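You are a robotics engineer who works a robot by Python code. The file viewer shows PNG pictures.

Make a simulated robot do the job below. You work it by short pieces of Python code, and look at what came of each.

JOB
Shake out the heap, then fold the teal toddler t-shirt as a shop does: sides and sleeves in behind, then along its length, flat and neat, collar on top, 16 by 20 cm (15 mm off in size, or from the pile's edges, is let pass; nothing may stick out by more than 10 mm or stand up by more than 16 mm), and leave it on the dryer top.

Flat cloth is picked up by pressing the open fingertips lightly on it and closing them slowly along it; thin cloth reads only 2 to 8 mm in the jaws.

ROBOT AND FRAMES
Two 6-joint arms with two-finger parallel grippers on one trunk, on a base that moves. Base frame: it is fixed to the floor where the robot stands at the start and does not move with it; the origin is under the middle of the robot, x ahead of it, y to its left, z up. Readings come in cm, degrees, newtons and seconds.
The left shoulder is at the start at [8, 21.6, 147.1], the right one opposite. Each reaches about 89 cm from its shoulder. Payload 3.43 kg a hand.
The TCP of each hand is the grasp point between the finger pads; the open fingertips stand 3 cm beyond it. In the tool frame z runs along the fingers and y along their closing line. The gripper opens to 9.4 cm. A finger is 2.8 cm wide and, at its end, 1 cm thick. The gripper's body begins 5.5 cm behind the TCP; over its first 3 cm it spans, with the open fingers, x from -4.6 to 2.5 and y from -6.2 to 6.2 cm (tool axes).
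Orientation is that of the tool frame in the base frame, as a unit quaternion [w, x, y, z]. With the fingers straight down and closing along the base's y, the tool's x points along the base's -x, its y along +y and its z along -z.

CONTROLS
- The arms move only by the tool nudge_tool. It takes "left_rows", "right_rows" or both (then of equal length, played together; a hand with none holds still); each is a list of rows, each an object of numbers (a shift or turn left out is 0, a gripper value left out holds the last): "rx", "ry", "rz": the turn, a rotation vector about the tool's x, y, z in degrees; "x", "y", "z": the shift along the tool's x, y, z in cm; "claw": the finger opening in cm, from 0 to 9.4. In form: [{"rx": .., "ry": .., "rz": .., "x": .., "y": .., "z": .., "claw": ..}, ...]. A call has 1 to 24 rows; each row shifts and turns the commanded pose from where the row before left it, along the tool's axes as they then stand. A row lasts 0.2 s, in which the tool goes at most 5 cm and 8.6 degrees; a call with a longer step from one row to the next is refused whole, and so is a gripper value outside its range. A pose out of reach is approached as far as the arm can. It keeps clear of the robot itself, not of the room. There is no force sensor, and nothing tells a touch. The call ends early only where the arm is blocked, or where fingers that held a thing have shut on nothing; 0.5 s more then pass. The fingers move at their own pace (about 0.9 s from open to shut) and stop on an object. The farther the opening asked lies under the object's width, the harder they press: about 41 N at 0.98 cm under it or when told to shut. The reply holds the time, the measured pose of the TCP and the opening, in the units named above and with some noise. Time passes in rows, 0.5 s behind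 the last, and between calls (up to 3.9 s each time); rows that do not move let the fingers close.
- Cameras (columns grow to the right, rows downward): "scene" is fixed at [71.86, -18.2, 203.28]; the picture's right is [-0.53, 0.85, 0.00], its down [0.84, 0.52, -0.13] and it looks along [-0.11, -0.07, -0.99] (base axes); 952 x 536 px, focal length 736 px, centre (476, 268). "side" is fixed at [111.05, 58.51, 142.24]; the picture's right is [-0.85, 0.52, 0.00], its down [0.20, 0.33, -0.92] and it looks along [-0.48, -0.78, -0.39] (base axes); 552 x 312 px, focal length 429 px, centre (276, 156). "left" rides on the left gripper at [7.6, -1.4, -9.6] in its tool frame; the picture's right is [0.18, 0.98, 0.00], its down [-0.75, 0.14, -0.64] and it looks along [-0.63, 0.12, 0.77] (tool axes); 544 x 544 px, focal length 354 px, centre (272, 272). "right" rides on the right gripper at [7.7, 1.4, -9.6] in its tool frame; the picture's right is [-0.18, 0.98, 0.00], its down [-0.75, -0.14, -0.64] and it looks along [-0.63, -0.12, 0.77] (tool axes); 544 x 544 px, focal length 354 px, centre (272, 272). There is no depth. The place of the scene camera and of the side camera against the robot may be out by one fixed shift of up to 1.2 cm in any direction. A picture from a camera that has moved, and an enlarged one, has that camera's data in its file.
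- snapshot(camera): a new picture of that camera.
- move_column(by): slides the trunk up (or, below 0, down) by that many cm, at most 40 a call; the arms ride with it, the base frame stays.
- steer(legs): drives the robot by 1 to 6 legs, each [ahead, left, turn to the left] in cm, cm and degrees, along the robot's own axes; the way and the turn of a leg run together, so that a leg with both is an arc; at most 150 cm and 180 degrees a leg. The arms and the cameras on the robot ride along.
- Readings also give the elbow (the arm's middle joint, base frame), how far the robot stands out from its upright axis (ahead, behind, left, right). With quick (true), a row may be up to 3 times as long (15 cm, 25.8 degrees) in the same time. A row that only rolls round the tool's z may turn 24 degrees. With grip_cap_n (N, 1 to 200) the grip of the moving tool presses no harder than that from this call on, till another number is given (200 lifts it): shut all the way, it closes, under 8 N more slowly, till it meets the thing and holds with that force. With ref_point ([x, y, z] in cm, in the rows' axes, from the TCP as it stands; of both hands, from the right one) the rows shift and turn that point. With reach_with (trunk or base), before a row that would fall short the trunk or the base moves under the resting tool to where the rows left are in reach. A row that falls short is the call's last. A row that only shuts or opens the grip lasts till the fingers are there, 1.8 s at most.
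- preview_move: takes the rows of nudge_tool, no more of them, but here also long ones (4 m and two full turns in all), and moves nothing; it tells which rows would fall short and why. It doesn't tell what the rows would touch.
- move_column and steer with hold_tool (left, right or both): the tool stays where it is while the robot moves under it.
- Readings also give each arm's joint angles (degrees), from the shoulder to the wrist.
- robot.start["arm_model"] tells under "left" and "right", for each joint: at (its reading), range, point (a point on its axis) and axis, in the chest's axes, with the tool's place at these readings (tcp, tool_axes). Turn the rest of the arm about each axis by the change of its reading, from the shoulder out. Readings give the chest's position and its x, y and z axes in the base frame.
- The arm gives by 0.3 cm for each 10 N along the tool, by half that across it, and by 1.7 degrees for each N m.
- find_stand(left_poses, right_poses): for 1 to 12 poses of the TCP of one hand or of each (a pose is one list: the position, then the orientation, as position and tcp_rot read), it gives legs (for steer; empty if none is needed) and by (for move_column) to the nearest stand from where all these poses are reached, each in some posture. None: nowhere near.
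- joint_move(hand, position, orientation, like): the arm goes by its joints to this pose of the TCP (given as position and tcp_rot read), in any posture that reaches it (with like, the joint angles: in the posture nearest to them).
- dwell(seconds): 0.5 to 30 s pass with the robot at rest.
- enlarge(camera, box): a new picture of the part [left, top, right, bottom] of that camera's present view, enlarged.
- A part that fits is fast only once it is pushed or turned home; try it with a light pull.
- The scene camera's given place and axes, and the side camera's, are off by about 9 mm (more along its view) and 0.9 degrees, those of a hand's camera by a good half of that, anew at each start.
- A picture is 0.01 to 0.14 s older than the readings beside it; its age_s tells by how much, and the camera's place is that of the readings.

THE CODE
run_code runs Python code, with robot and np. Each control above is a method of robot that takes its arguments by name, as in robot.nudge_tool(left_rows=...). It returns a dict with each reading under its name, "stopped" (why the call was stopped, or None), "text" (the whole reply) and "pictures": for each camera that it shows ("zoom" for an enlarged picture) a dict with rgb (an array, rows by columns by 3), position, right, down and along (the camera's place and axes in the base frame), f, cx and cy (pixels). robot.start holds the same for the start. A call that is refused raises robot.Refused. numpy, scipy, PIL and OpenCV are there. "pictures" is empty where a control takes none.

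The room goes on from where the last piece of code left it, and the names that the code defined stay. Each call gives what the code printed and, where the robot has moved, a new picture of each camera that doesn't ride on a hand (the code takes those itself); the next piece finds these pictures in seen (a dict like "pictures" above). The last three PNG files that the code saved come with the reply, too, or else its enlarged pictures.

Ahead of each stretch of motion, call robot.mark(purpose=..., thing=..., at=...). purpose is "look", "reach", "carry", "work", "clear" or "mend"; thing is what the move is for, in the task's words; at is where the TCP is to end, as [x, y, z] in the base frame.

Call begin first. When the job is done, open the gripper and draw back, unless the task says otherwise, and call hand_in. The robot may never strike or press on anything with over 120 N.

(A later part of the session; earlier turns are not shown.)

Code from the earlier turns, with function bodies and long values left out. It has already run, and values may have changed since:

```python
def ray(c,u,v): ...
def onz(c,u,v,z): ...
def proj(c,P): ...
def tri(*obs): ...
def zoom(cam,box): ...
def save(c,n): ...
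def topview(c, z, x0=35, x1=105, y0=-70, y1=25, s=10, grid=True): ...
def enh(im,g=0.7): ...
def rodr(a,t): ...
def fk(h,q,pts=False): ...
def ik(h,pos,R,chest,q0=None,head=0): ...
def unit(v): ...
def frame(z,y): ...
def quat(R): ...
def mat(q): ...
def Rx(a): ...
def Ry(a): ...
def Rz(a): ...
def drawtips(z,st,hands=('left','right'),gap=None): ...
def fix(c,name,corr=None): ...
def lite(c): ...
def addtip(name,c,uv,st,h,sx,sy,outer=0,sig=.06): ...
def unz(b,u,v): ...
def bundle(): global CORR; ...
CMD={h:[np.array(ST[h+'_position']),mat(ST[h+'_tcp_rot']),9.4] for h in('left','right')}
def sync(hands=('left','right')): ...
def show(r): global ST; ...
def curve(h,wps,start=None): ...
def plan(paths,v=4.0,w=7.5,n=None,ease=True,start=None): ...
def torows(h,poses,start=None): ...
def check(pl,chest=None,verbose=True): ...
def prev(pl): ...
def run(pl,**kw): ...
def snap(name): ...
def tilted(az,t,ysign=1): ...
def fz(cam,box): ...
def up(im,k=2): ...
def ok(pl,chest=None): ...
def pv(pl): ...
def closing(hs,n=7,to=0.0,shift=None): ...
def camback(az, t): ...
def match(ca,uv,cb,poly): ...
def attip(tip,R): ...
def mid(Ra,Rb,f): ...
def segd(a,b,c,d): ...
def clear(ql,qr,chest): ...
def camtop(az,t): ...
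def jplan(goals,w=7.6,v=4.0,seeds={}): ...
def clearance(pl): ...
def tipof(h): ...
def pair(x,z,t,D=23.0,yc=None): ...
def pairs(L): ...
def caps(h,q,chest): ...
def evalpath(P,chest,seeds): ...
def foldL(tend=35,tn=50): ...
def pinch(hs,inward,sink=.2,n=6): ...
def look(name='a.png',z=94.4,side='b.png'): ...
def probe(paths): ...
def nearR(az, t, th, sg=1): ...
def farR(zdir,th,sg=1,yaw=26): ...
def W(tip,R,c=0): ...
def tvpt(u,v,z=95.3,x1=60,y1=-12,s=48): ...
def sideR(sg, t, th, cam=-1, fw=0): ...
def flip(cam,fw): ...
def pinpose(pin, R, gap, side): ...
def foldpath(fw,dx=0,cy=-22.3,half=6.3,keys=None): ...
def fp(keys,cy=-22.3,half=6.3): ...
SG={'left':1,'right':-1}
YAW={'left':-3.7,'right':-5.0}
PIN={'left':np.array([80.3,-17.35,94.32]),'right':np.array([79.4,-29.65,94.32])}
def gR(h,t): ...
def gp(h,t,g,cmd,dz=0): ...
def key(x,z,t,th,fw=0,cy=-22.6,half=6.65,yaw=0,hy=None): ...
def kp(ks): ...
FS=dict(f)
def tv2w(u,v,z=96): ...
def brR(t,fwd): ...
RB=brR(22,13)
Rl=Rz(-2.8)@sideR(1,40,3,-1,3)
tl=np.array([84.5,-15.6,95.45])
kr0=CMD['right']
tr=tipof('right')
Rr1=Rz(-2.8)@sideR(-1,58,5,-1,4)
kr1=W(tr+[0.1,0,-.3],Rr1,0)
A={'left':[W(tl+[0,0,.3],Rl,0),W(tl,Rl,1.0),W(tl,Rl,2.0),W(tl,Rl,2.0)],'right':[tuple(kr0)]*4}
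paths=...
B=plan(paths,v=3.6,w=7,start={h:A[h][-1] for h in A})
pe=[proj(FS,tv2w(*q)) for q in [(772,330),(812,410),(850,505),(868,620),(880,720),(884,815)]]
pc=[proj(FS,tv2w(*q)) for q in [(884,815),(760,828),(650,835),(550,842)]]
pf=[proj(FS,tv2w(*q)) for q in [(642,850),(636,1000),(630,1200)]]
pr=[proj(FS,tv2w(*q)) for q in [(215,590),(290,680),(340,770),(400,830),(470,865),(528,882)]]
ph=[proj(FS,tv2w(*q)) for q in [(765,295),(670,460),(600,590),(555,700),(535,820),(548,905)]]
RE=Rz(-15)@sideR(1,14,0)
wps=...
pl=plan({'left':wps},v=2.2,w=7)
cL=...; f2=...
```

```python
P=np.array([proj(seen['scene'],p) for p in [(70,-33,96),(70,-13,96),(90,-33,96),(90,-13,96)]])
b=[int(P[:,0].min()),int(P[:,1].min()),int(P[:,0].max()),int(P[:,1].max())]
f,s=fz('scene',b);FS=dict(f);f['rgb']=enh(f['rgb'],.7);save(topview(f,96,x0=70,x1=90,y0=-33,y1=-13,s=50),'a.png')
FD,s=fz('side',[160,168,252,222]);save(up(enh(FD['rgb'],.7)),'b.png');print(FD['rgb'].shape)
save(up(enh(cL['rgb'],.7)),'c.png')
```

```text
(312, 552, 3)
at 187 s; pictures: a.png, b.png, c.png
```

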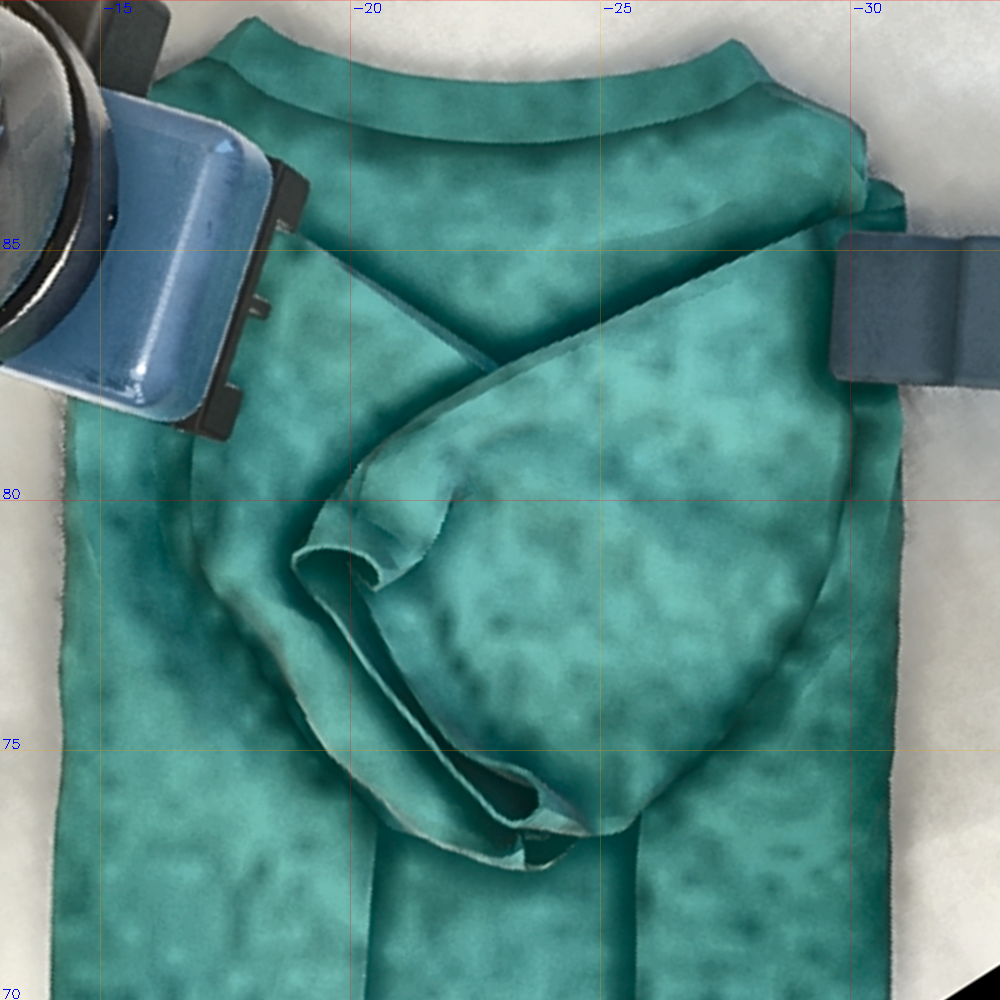

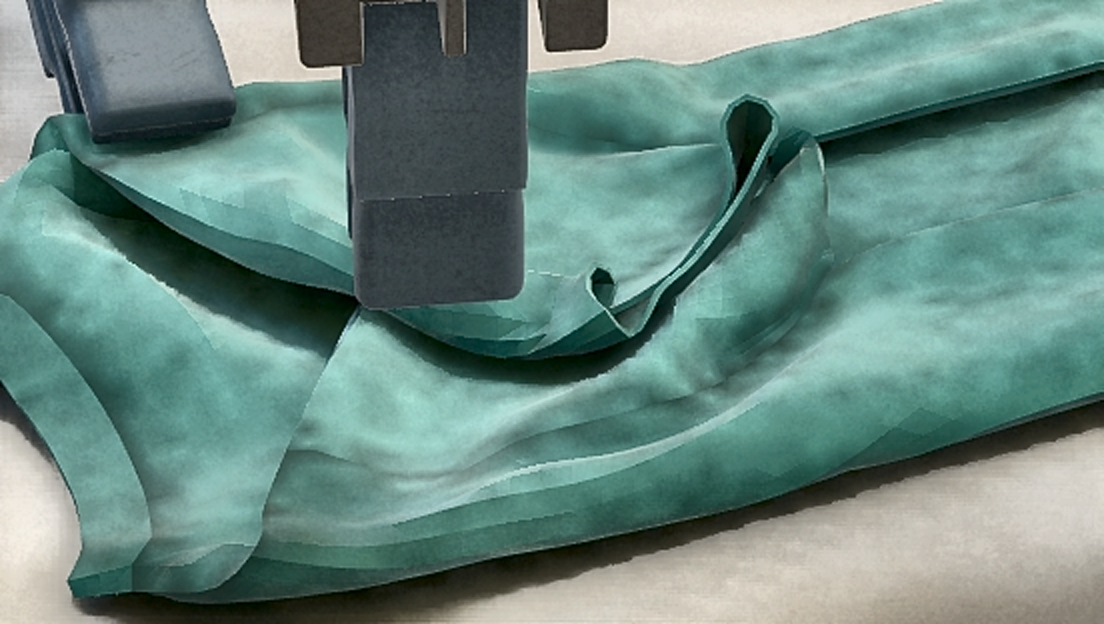

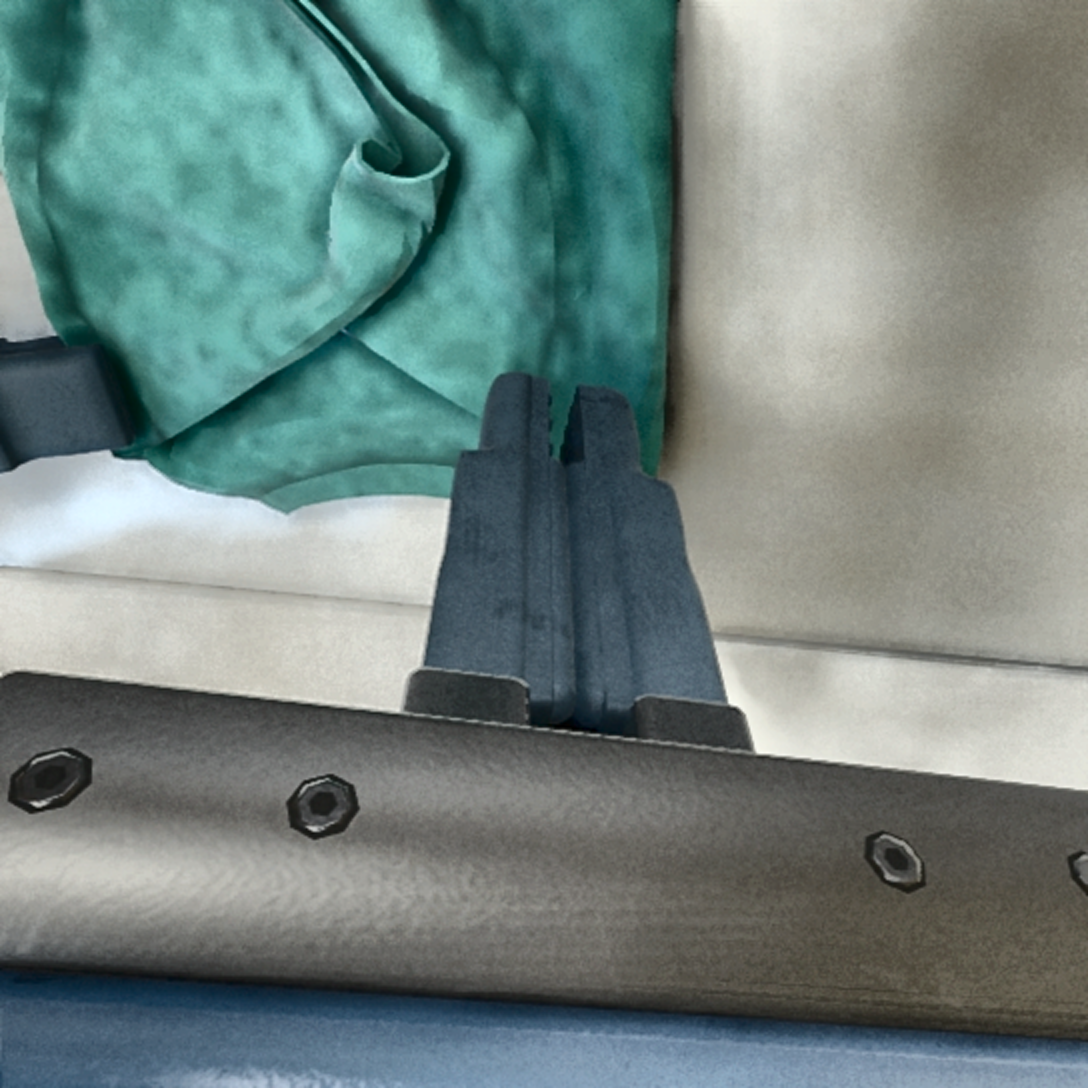

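```python
def T2(a,b): return tri((FS,*proj(FS,tv2w(*a))),(FD,b[0]/2,b[1]/2))
print('right lower corner',T2((528,815),(748,98)))
print('left underarm',T2((525,862),(805,132)))
print('curl top',T2((375,587),(600,270)),tri((FS,*proj(FS,tv2w(375,587))),(cL,360/2,142/2)))
print('curl left',T2((295,562),(632,335)),tri((FS,*proj(FS,tv2w(295,562))),(cL,448/2,155/2)))
print('cross',T2((500,370),(360,310)))
pc=[proj(FS,tv2w(*q)) for q in [(295,562),(350,640),(430,740),(490,805)]]
for q in [(660,295),(700,255),(740,205)]: print('cuff',match(FD,(q[0]/2,q[1]/2),FS,pc))
```

```text
right lower corner (array([ 73.75, -23.53,  97.24]), [0.09, 0.09])
left underarm (array([ 72.72, -23.47,  96.23]), [0.04, 0.04])
curl top (array([ 78.35, -20.54,  96.01]), [0.1, 0.1]) (array([ 78.18, -20.5 ,  96.3 ]), [0.06, 0.06])
curl left (array([ 78.7 , -18.86,  95.49]), [0.1, 0.1]) (array([ 78.7 , -18.92,  95.58]), [0.09, 0.09])
cross (array([ 82.55, -22.99,  95.24]), [0.14, 0.14])
cuff (array([ 77.6 , -19.74,  95.62]), 0.0)
cuff (array([ 76.31, -20.72,  95.68]), 0.01)
cuff (array([ 74.89, -21.89,  95.87]), 0.0)
at 187 s; pictures: none, as the robot has not moved
```

```python
RS=Rz(-58)@sideR(1,-5,0);print(RS.round(2))
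RS=Ry(-2)@RS
c0=np.array([76.3,-22.3,94.95])
A=plan({'left':[W([79,-20,99],mid(CMD['left'][1],RS,.7),.5),W(c0+[0,0,2.2],RS,.5),W(c0,RS,.5)]},v=2.5,w=8)['left']
for g in (1.5,2.6,3.7,4.8,5.9,7.0,7.8,7.8): A.append(W(c0,RS,g))
pl={'left':A};print(clearance(pl))
if ok(pl) and probe(pl)=='ok' and min(clearance(pl))>2:
    robot.mark(purpose='mend',thing='cuff of the right sleeve, smoothed flat',at=[float(v) for v in pl['left'][-1][0]])
    r=run(pl)
    cL=snap('left')[0];save(up(enh(cL['rgb'],.7)),'c.png')
    FD,s=fz('side',[160,168,252,222]);save(up(enh(FD['rgb'],.7)),'b.png')
```

```text
[[-0.53  0.84  0.07]
 [ 0.85  0.53  0.05]
 [ 0.    0.09 -1.  ]]
[11.0, 10.3, 9.5, 8.8, 8.2, 7.6, 7.4, 7.4, 7.4, 7.4, 7.4, 7.4, 7.4, 7.4, 7.4, 7.4]
left 16 rows; short: [] q end [ -23.   41.   68.   -5. -105.  -36.] max dq 5
t 190.5 stopped None chest [12.56, -22.08, 135.86]
  left [ 76.15 -22.47  98.12] gap 7.76 err [ 0.18 -0.03  0.19] [ 0.2 -0.   0.1] q [-23.3, 41.8, 0.0, 67.9, -5.2, -104.8, -36.2]
  right [ 83.46 -32.6   97.74] gap 0.35 err [ 0.01 -0.08  0.05] [-0.2  0.1 -0.2] q [5.8, 48.7, 0.0, 37.1, 57.8, -86.6, -9.3]
at 191 s; pictures: scene, side, c.png, b.png
```

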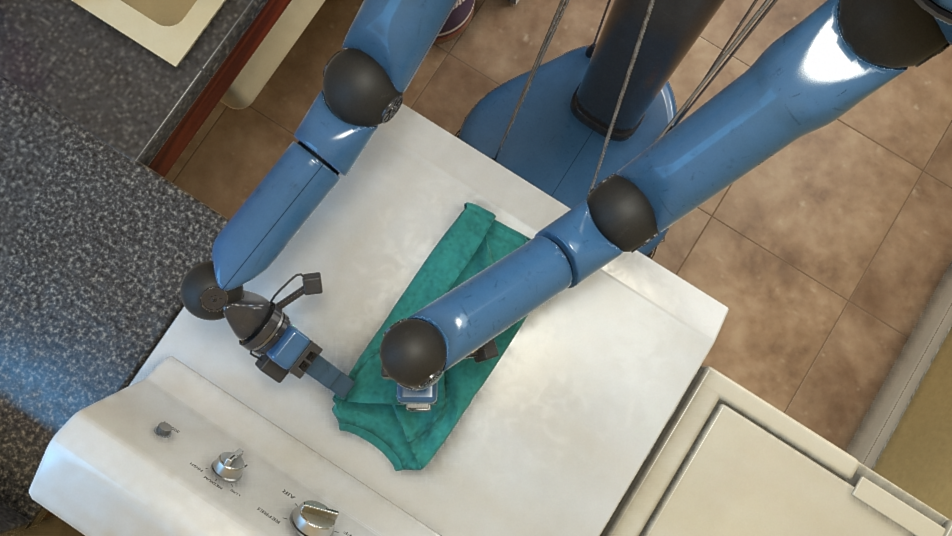

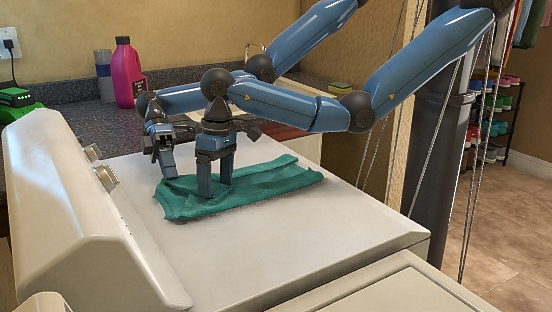

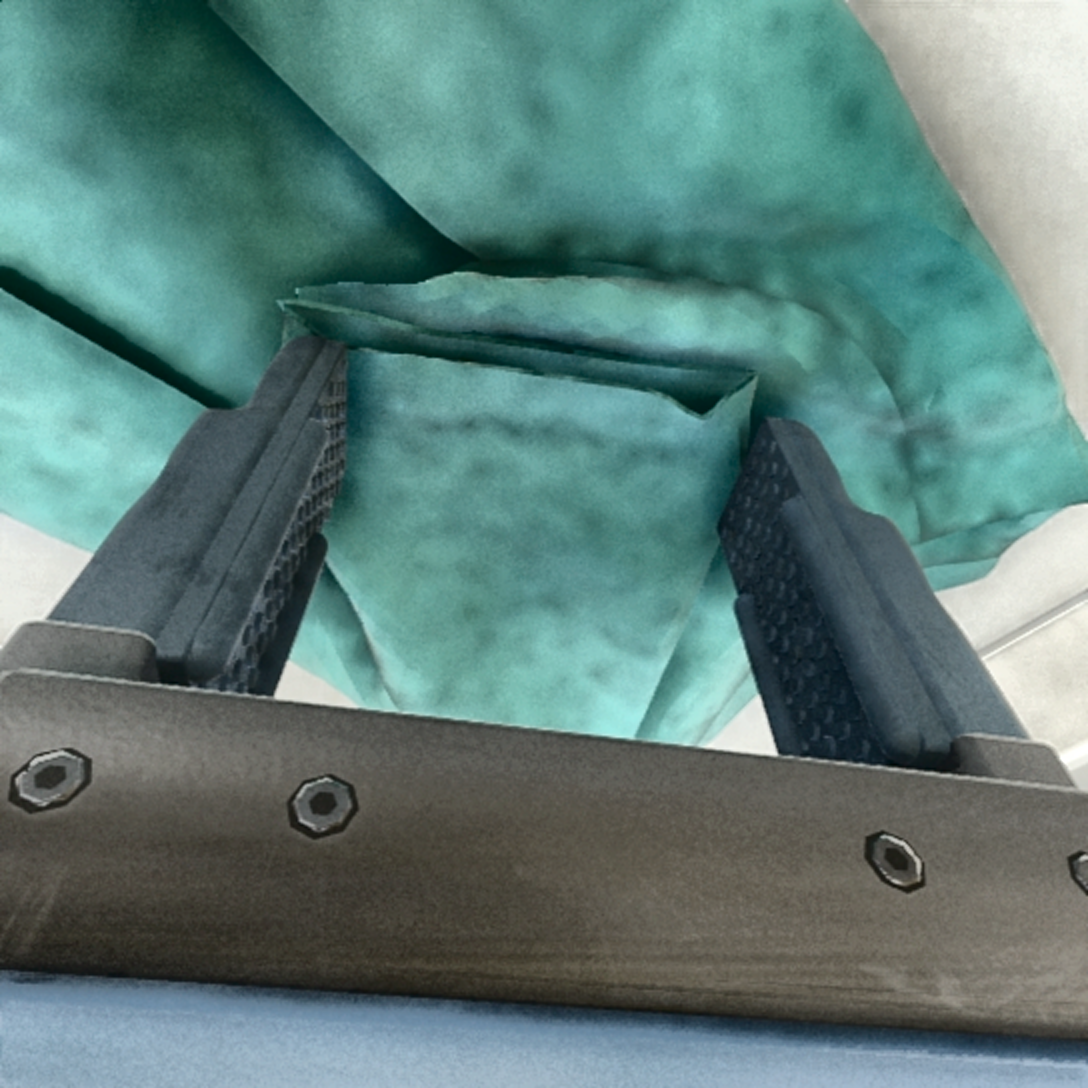

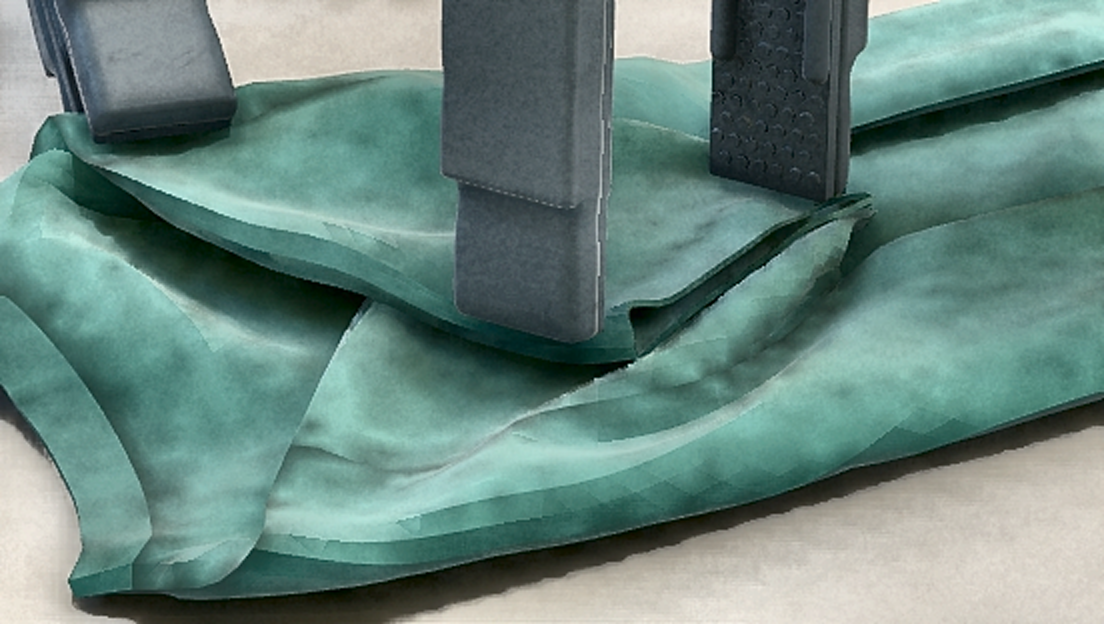

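```python
YAW['left']=-2.5;PIN['left']=np.array([84.4,-16.45,94.32])
hov=gp('left',9,3.1,3.1,3.6)
p,R,c=CMD['left']
pl=plan({'left':[(p+[0,0,2.4],R,c),W([81,-18,99],mid(R,hov[1],.6),5),hov]},v=3,w=8)
print(clearance(pl))
if ok(pl) and probe(pl)=='ok' and min(clearance(pl))>2:
    robot.mark(purpose='reach',thing='left shoulder of the t-shirt',at=[float(v) for v in pl['left'][-1][0]])
    r=run(pl)
    cL=snap('left')[0];save(topview(cL,94.6,x0=74,x1=92,y0=-28,y1=-10,s=45),'c.png')
    f1,f2=look()
```

```text
[7.5, 7.6, 7.9, 8.4, 9.2, 10.0, 10.9, 11.9, 12.3]
left 9 rows; short: [] q end [ -9.  59.  38.   9. -96.   8.] max dq 7
t 192.7 stopped None chest [12.6, -22.04, 135.86]
  left [ 84.59 -14.42 100.83] gap 3.16 err [0.1  0.03 0.19] [-0.2 -0.2  0.1] q [-9.5, 59.0, 0.0, 38.9, 9.1, -96.5, 8.2]
  right [ 83.48 -32.56  97.72] gap 0.35 err [ 0.03 -0.04  0.03] [-0.3  0.  -0.4] q [5.8, 48.7, 0.0, 37.1, 57.8, -86.6, -9.3]
at 193 s; pictures: scene, side, c.png, a.png, b.png
```

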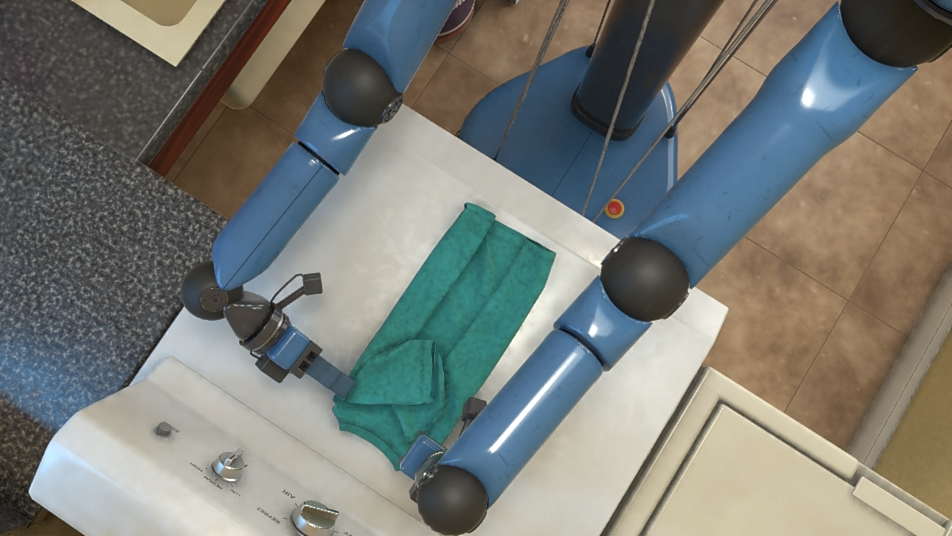

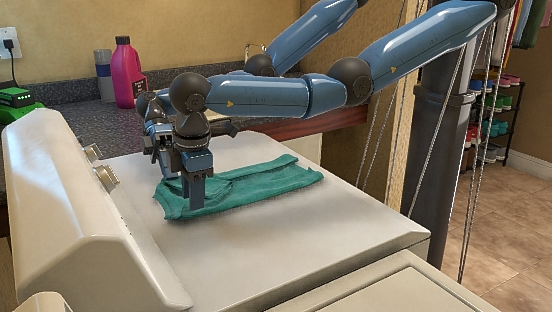

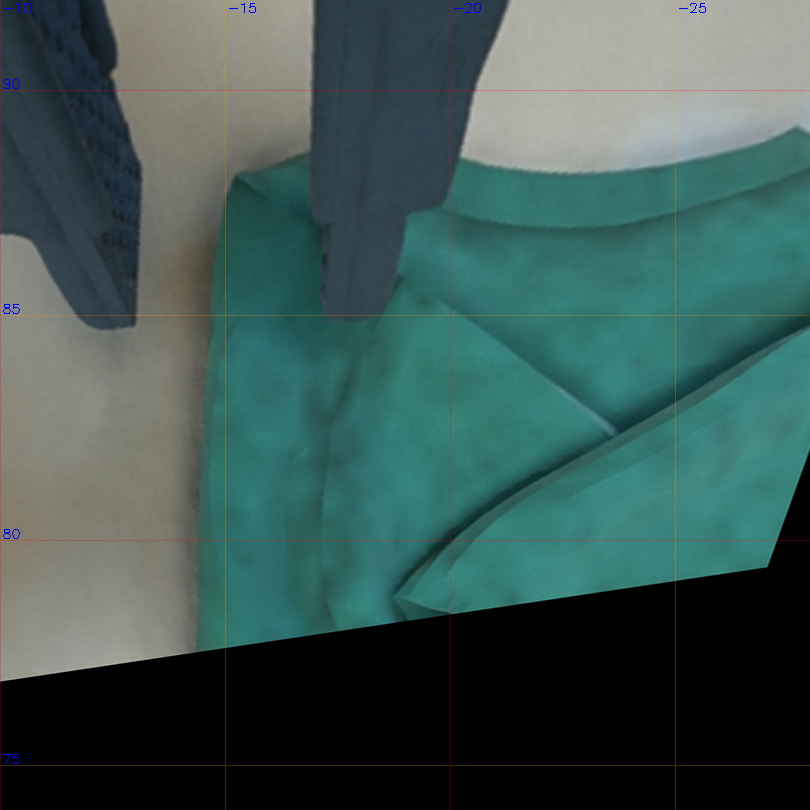

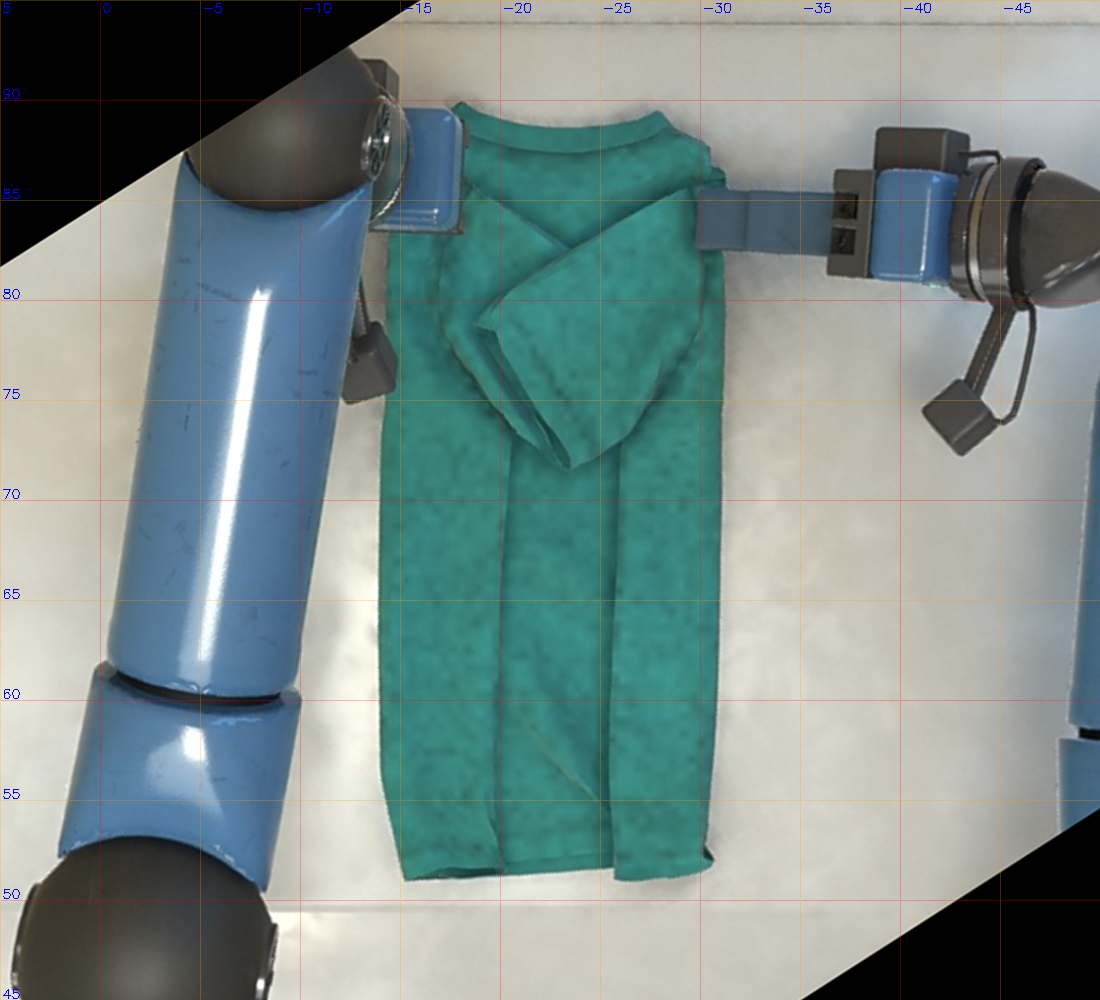

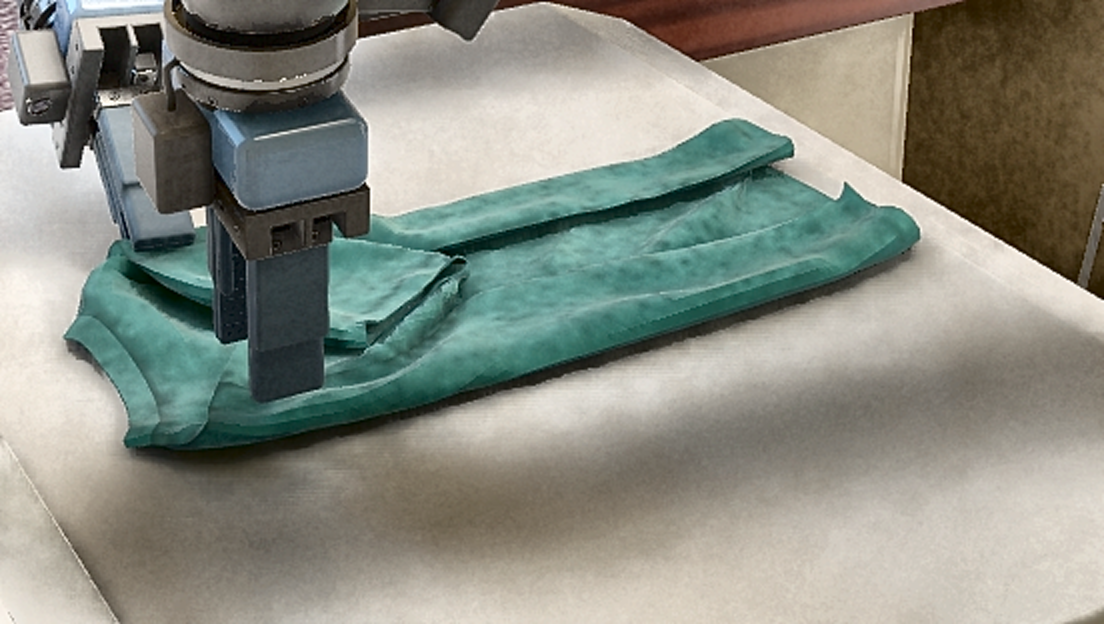

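```python
PIN['left']=np.array([84.4,-16.6,94.3]);YAW['left']=-4;h='left'
L=[gp(h,8,3.1,3.1,1.8),gp(h,8,3.1,3.1,.5),gp(h,8,3.1,3.1,0)]
for t,g,cmd,dz in[(8,3.0,2.6,0),(9.5,2.55,2.1,0),(11.5,2.05,1.6,0),(14,1.55,1.1,0),(17,1.05,.55,-.03),(20,.7,0,-.06),(20,.65,0,-.06),(20,.65,0,-.06)]: L.append(gp(h,t,g,cmd,dz))
pl={h:L}
if ok(pl) and probe(pl)=='ok':
    robot.mark(purpose='reach',thing='left shoulder of the t-shirt',at=[float(v) for v in pl['left'][-1][0]])
    r=run(pl)
    cL=snap('left')[0];save(up(enh(cL['rgb'],.7)),'c.png')
    f1,f2=look()
    print(tipof('left'),tipof('right'))
```

```text
left 11 rows; short: [] q end [ -7.  60.  28.  20. -87.   2.] max dq 6
t 195.8 stopped None chest [12.56, -22.08, 135.86]
  left [ 84.6  -15.23  97.17] gap 0.31 err [0.11 0.04 0.22] [-0.1 -0.1  0.2] q [-6.8, 60.2, 0.0, 28.1, 20.1, -87.3, 2.2]
  right [ 83.46 -32.59  97.74] gap 0.35 err [ 0.01 -0.07  0.05] [-0.2  0.  -0.4] q [5.8, 48.7, 0.0, 37.1, 57.8, -86.6, -9.3]
[ 84.42130363 -16.29534384  94.12884345] [ 83.75316663 -29.99152358  96.1       ]
at 196 s; pictures: scene, side, c.png, a.png, b.png
```

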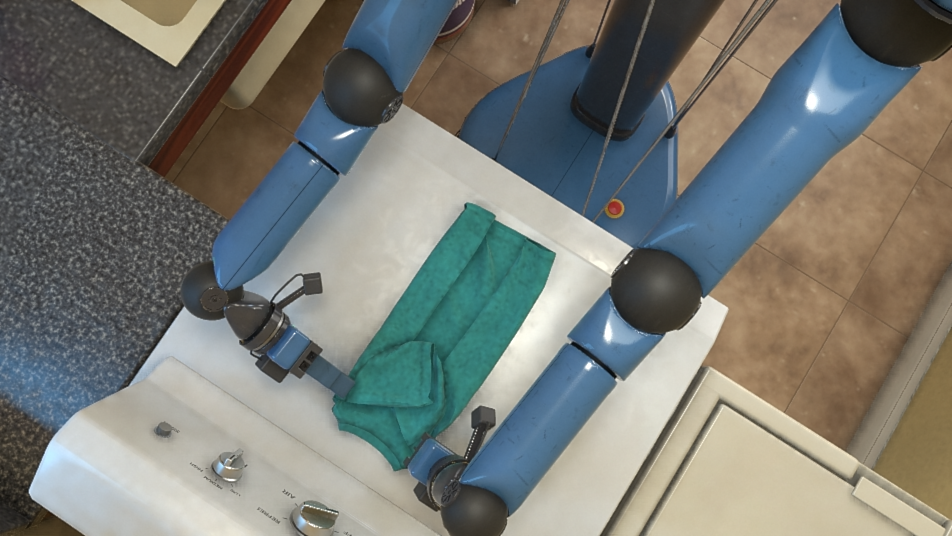

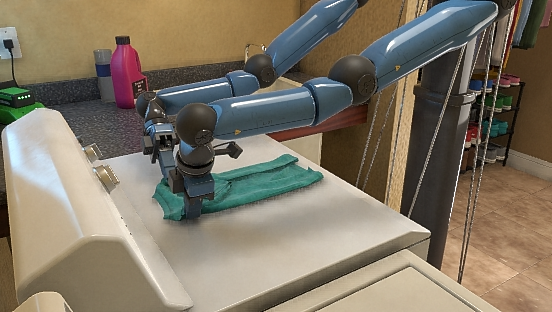

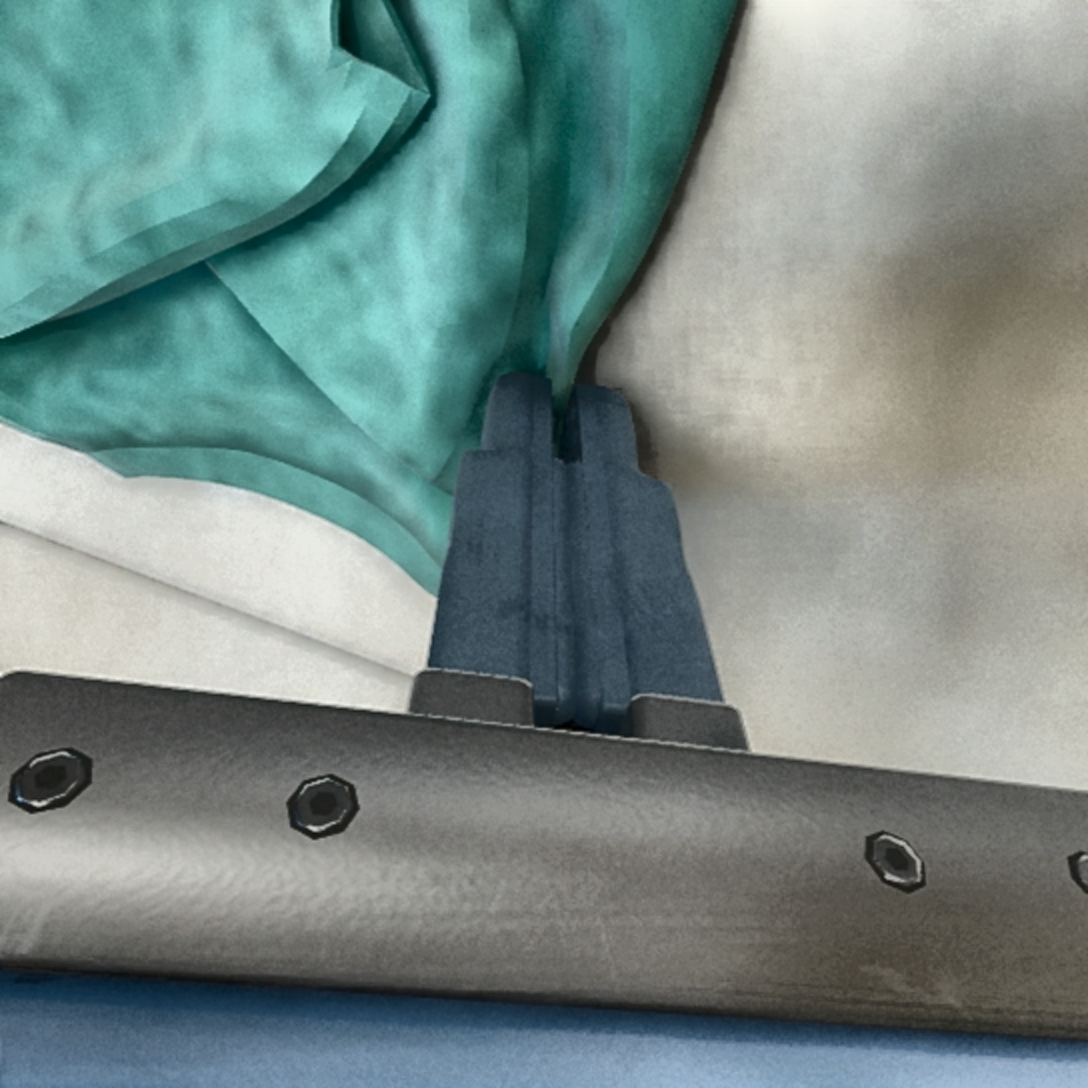

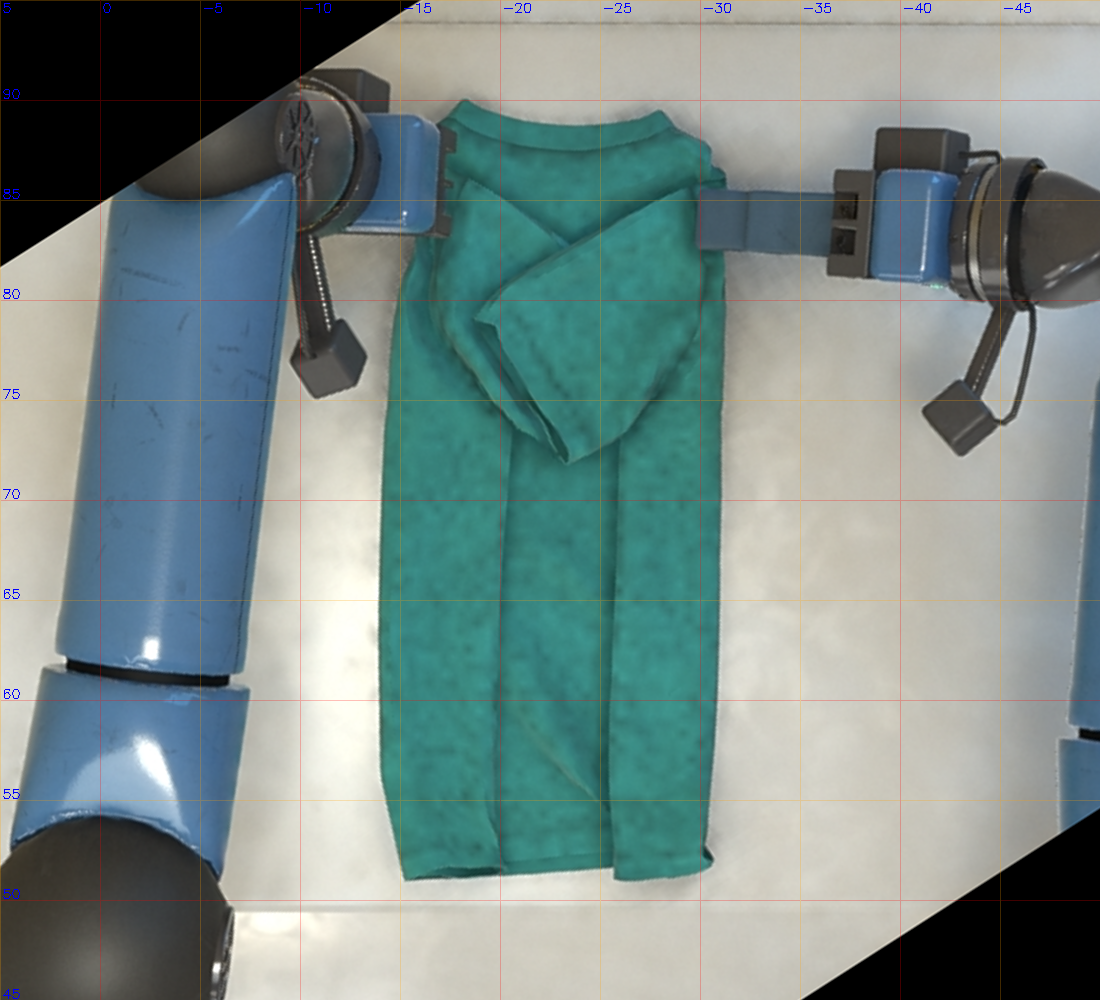

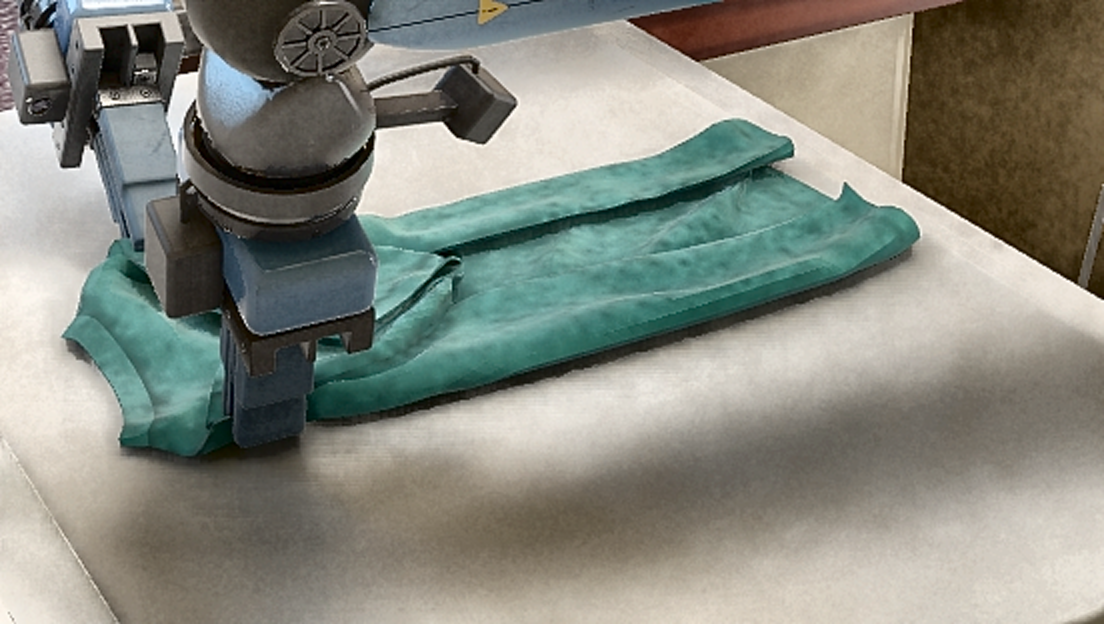

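```python
MAT={'left':np.array([84.5,-15.35]),'right':np.array([84.0,-29.95])}
def rollkey(Xh,phi,theta,r,t,th,fw=0,dz=0,dy=0,dt=None):
    o={};f=np.radians(phi);T=np.radians(theta)
    hv=np.array([np.sin(f),np.cos(f)]);m=np.array([np.cos(f),-np.sin(f)]);A=np.array([Xh,-22.6])
    for h,sg in SG.items():
        a=(MAT[h]-A)@hv;d=(MAT[h]-A)@m;s=d-r*T/2
        xy=A+a*hv+m*(-r*T/2+r*np.sin(T)+s*np.cos(T));z=94.4+r*(1-np.cos(T))+s*np.sin(T)+dz
        yaw=-phi*(1-np.cos(T))-2*np.cos(T)
        o[h]=W([xy[0],xy[1]+dy,z],Rz(yaw)@sideR(sg,t if dt is None else dt[h],th,-1,fw),0)
    return o
k0={'left':W([84.3,-15.7,95.3],Rz(-3.5)@sideR(1,29,5,-1,4),0),'right':W([83.7,-30,96.3],Rz(-2.8)@sideR(-1,55,9,-1,5),0)}
K1=[k0,rollkey(80.0,3,48,3,55,42,10,dt={'left':52,'right':58}),rollkey(78.4,4,90,2.3,73,88,10),rollkey(77.4,7,135,2,71,132,4)]
K2=[rollkey(76.3,9,165,1.7,66,160,0),rollkey(74.2,7,174,1.5,62,168,0),rollkey(72.3,3.5,176,1.35,60,170,0,dy=.1)]
def lowest(h,p,R):
    sg=SG[h];pts=[[x,y,z] for x in(-4.6,2.5) for y in(-6.2,6.2) for z in(-5.5,-8.5)]
    cam=np.array([7.65,-1.4*sg,-9.6]);return round(min((p+R@np.array(q))[2] for q in pts),1),round((p+R@cam)[2]-2.4,1)
for k in K1+K2: print({h:((k[h][0]+3*k[h][1][:,2]).round(1).tolist(),lowest(h,*k[h][:2])) for h in k})
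pl=plan(kp(K1+K2),v=2.5,w=7.5)
print(ok(pl),clearance(pl));print({h:(min(lowest(h,p,R)[0] for p,R,c in pl[h]),min(lowest(h,p,R)[1] for p,R,c in pl[h])) for h in pl})
pl1=plan(kp(K1),v=2.5,w=7.8);print(probe(pl1))
```

```text
{'left': ([84.3, -15.7, 95.3], (np.float64(99.6), np.float64(104.2))), 'right': ([83.7, -30.0, 96.3], (np.float64(95.8), np.float64(101.1)))}
{'left': ([83.3, -15.3, 97.5], (np.float64(97.7), np.float64(99.9))), 'right': ([82.7, -29.9, 97.7], (np.float64(96.9), np.float64(98.6)))}
{'left': ([79.4, -15.0, 100.5], (np.float64(100.4), np.float64(94.5))), 'right': ([78.4, -29.6, 101.0], (np.float64(100.9), np.float64(95.0)))}
{'left': ([74.8, -14.2, 100.5], (np.float64(97.5), np.float64(96.1))), 'right': ([72.1, -28.5, 101.4], (np.float64(98.4), np.float64(97.0)))}
{'left': ([71.3, -13.3, 98.9], (np.float64(96.3), np.float64(98.2))), 'right': ([67.4, -27.3, 99.4], (np.float64(96.7), np.float64(98.7)))}
{'left': ([66.2, -13.1, 98.1], (np.float64(96.3), np.float64(99.2))), 'right': ([63.1, -27.4, 98.3], (np.float64(96.5), np.float64(99.3)))}
{'left': ([61.2, -13.8, 97.8], (np.float64(96.4), np.float64(99.5))), 'right': ([59.9, -28.4, 97.8], (np.float64(96.4), np.float64(99.5)))}
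left 30 rows; short: [] q end [   9.   13.   98.   65. -112. -159.] max dq 11
right 30 rows; short: [] q end [   8.    6.  108.   63. -104. -152.] max dq 7
True [11.3, 11.7, 11.9, 12.0, 12.1, 12.2, 12.2, 12.3, 12.3, 12.4, 12.4, 12.4, 12.4, 12.5, 12.6, 12.6, 12.6, 12.6, 12.5, 12.5, 12.5, 12.4, 12.4, 12.3, 12.4, 12.5, 12.4, 12.3, 12.3, 12.3]
{'left': (np.float64(96.3), np.float64(94.3)), 'right': (np.float64(95.4), np.float64(95.0))}
ok
at 196 s; pictures: scene, side
```

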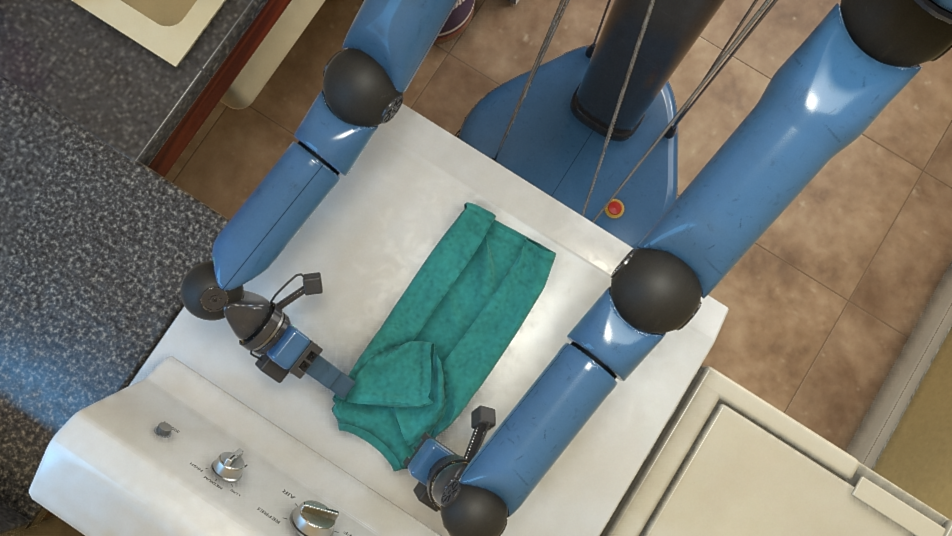

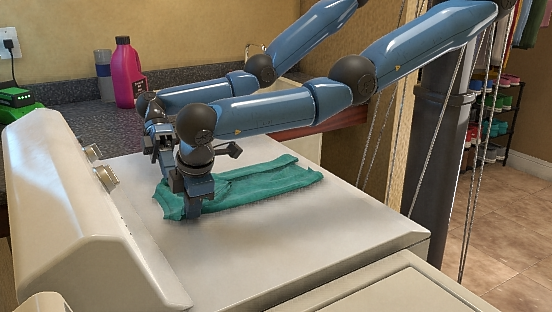

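```python
K1=[k0,rollkey(80.0,3,48,3,55,42,10,dt={'left':52,'right':58}),rollkey(78.0,4,90,2.3,69,88,10,dt={'left':69,'right':71}),rollkey(77.2,7,135,2,69,132,4),rollkey(76.7,8,152,1.85,67,148,2)]
pl=plan(kp(K1),v=2.5,w=7.8)
print({h:(min(lowest(h,p,R)[0] for p,R,c in pl[h]),min(lowest(h,p,R)[1] for p,R,c in pl[h])) for h in pl})
if ok(pl) and probe(pl)=='ok' and min(lowest(h,p,R)[1] for h in pl for p,R,c in pl[h])>95.3:
    robot.mark(purpose='work',thing='collar end of the t-shirt, to fold it along its length',at=[float(v) for v in pl['left'][-1][0]])
    r=run(pl)
    cL=snap('left')[0];cR=snap('right')[0]
    save(np.hstack([enh(cL['rgb'],.7),enh(cR['rgb'],.7)]),'c.png')
    f1,f2=look()
```

```text
{'left': (np.float64(97.1), np.float64(95.5)), 'right': (np.float64(95.4), np.float64(95.9))}
left 23 rows; short: [] q end [   8.   37.   59.   68. -110. -152.] max dq 8
right 23 rows; short: [] q end [   7.   14.   97.   66.  -91. -128.] max dq 7
t 200.8 stopped None chest [12.55, -22.06, 135.86]
  left [ 73.15 -10.96 101.2 ] gap 0.27 err [0.05 0.   0.14] [-0.2 -0.  -0. ] q [8.1, 37.3, 0.0, 59.2, 67.9, -110.4, -152.2]
  right [ 68.41 -30.53 101.81] gap 0.31 err [-0.05  0.    0.03] [-0.1  0.4 -0.2] q [6.7, 13.9, 0.0, 97.9, 65.3, -91.1, -127.0]
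at 201 s; pictures: scene, side, c.png, a.png, b.png
```

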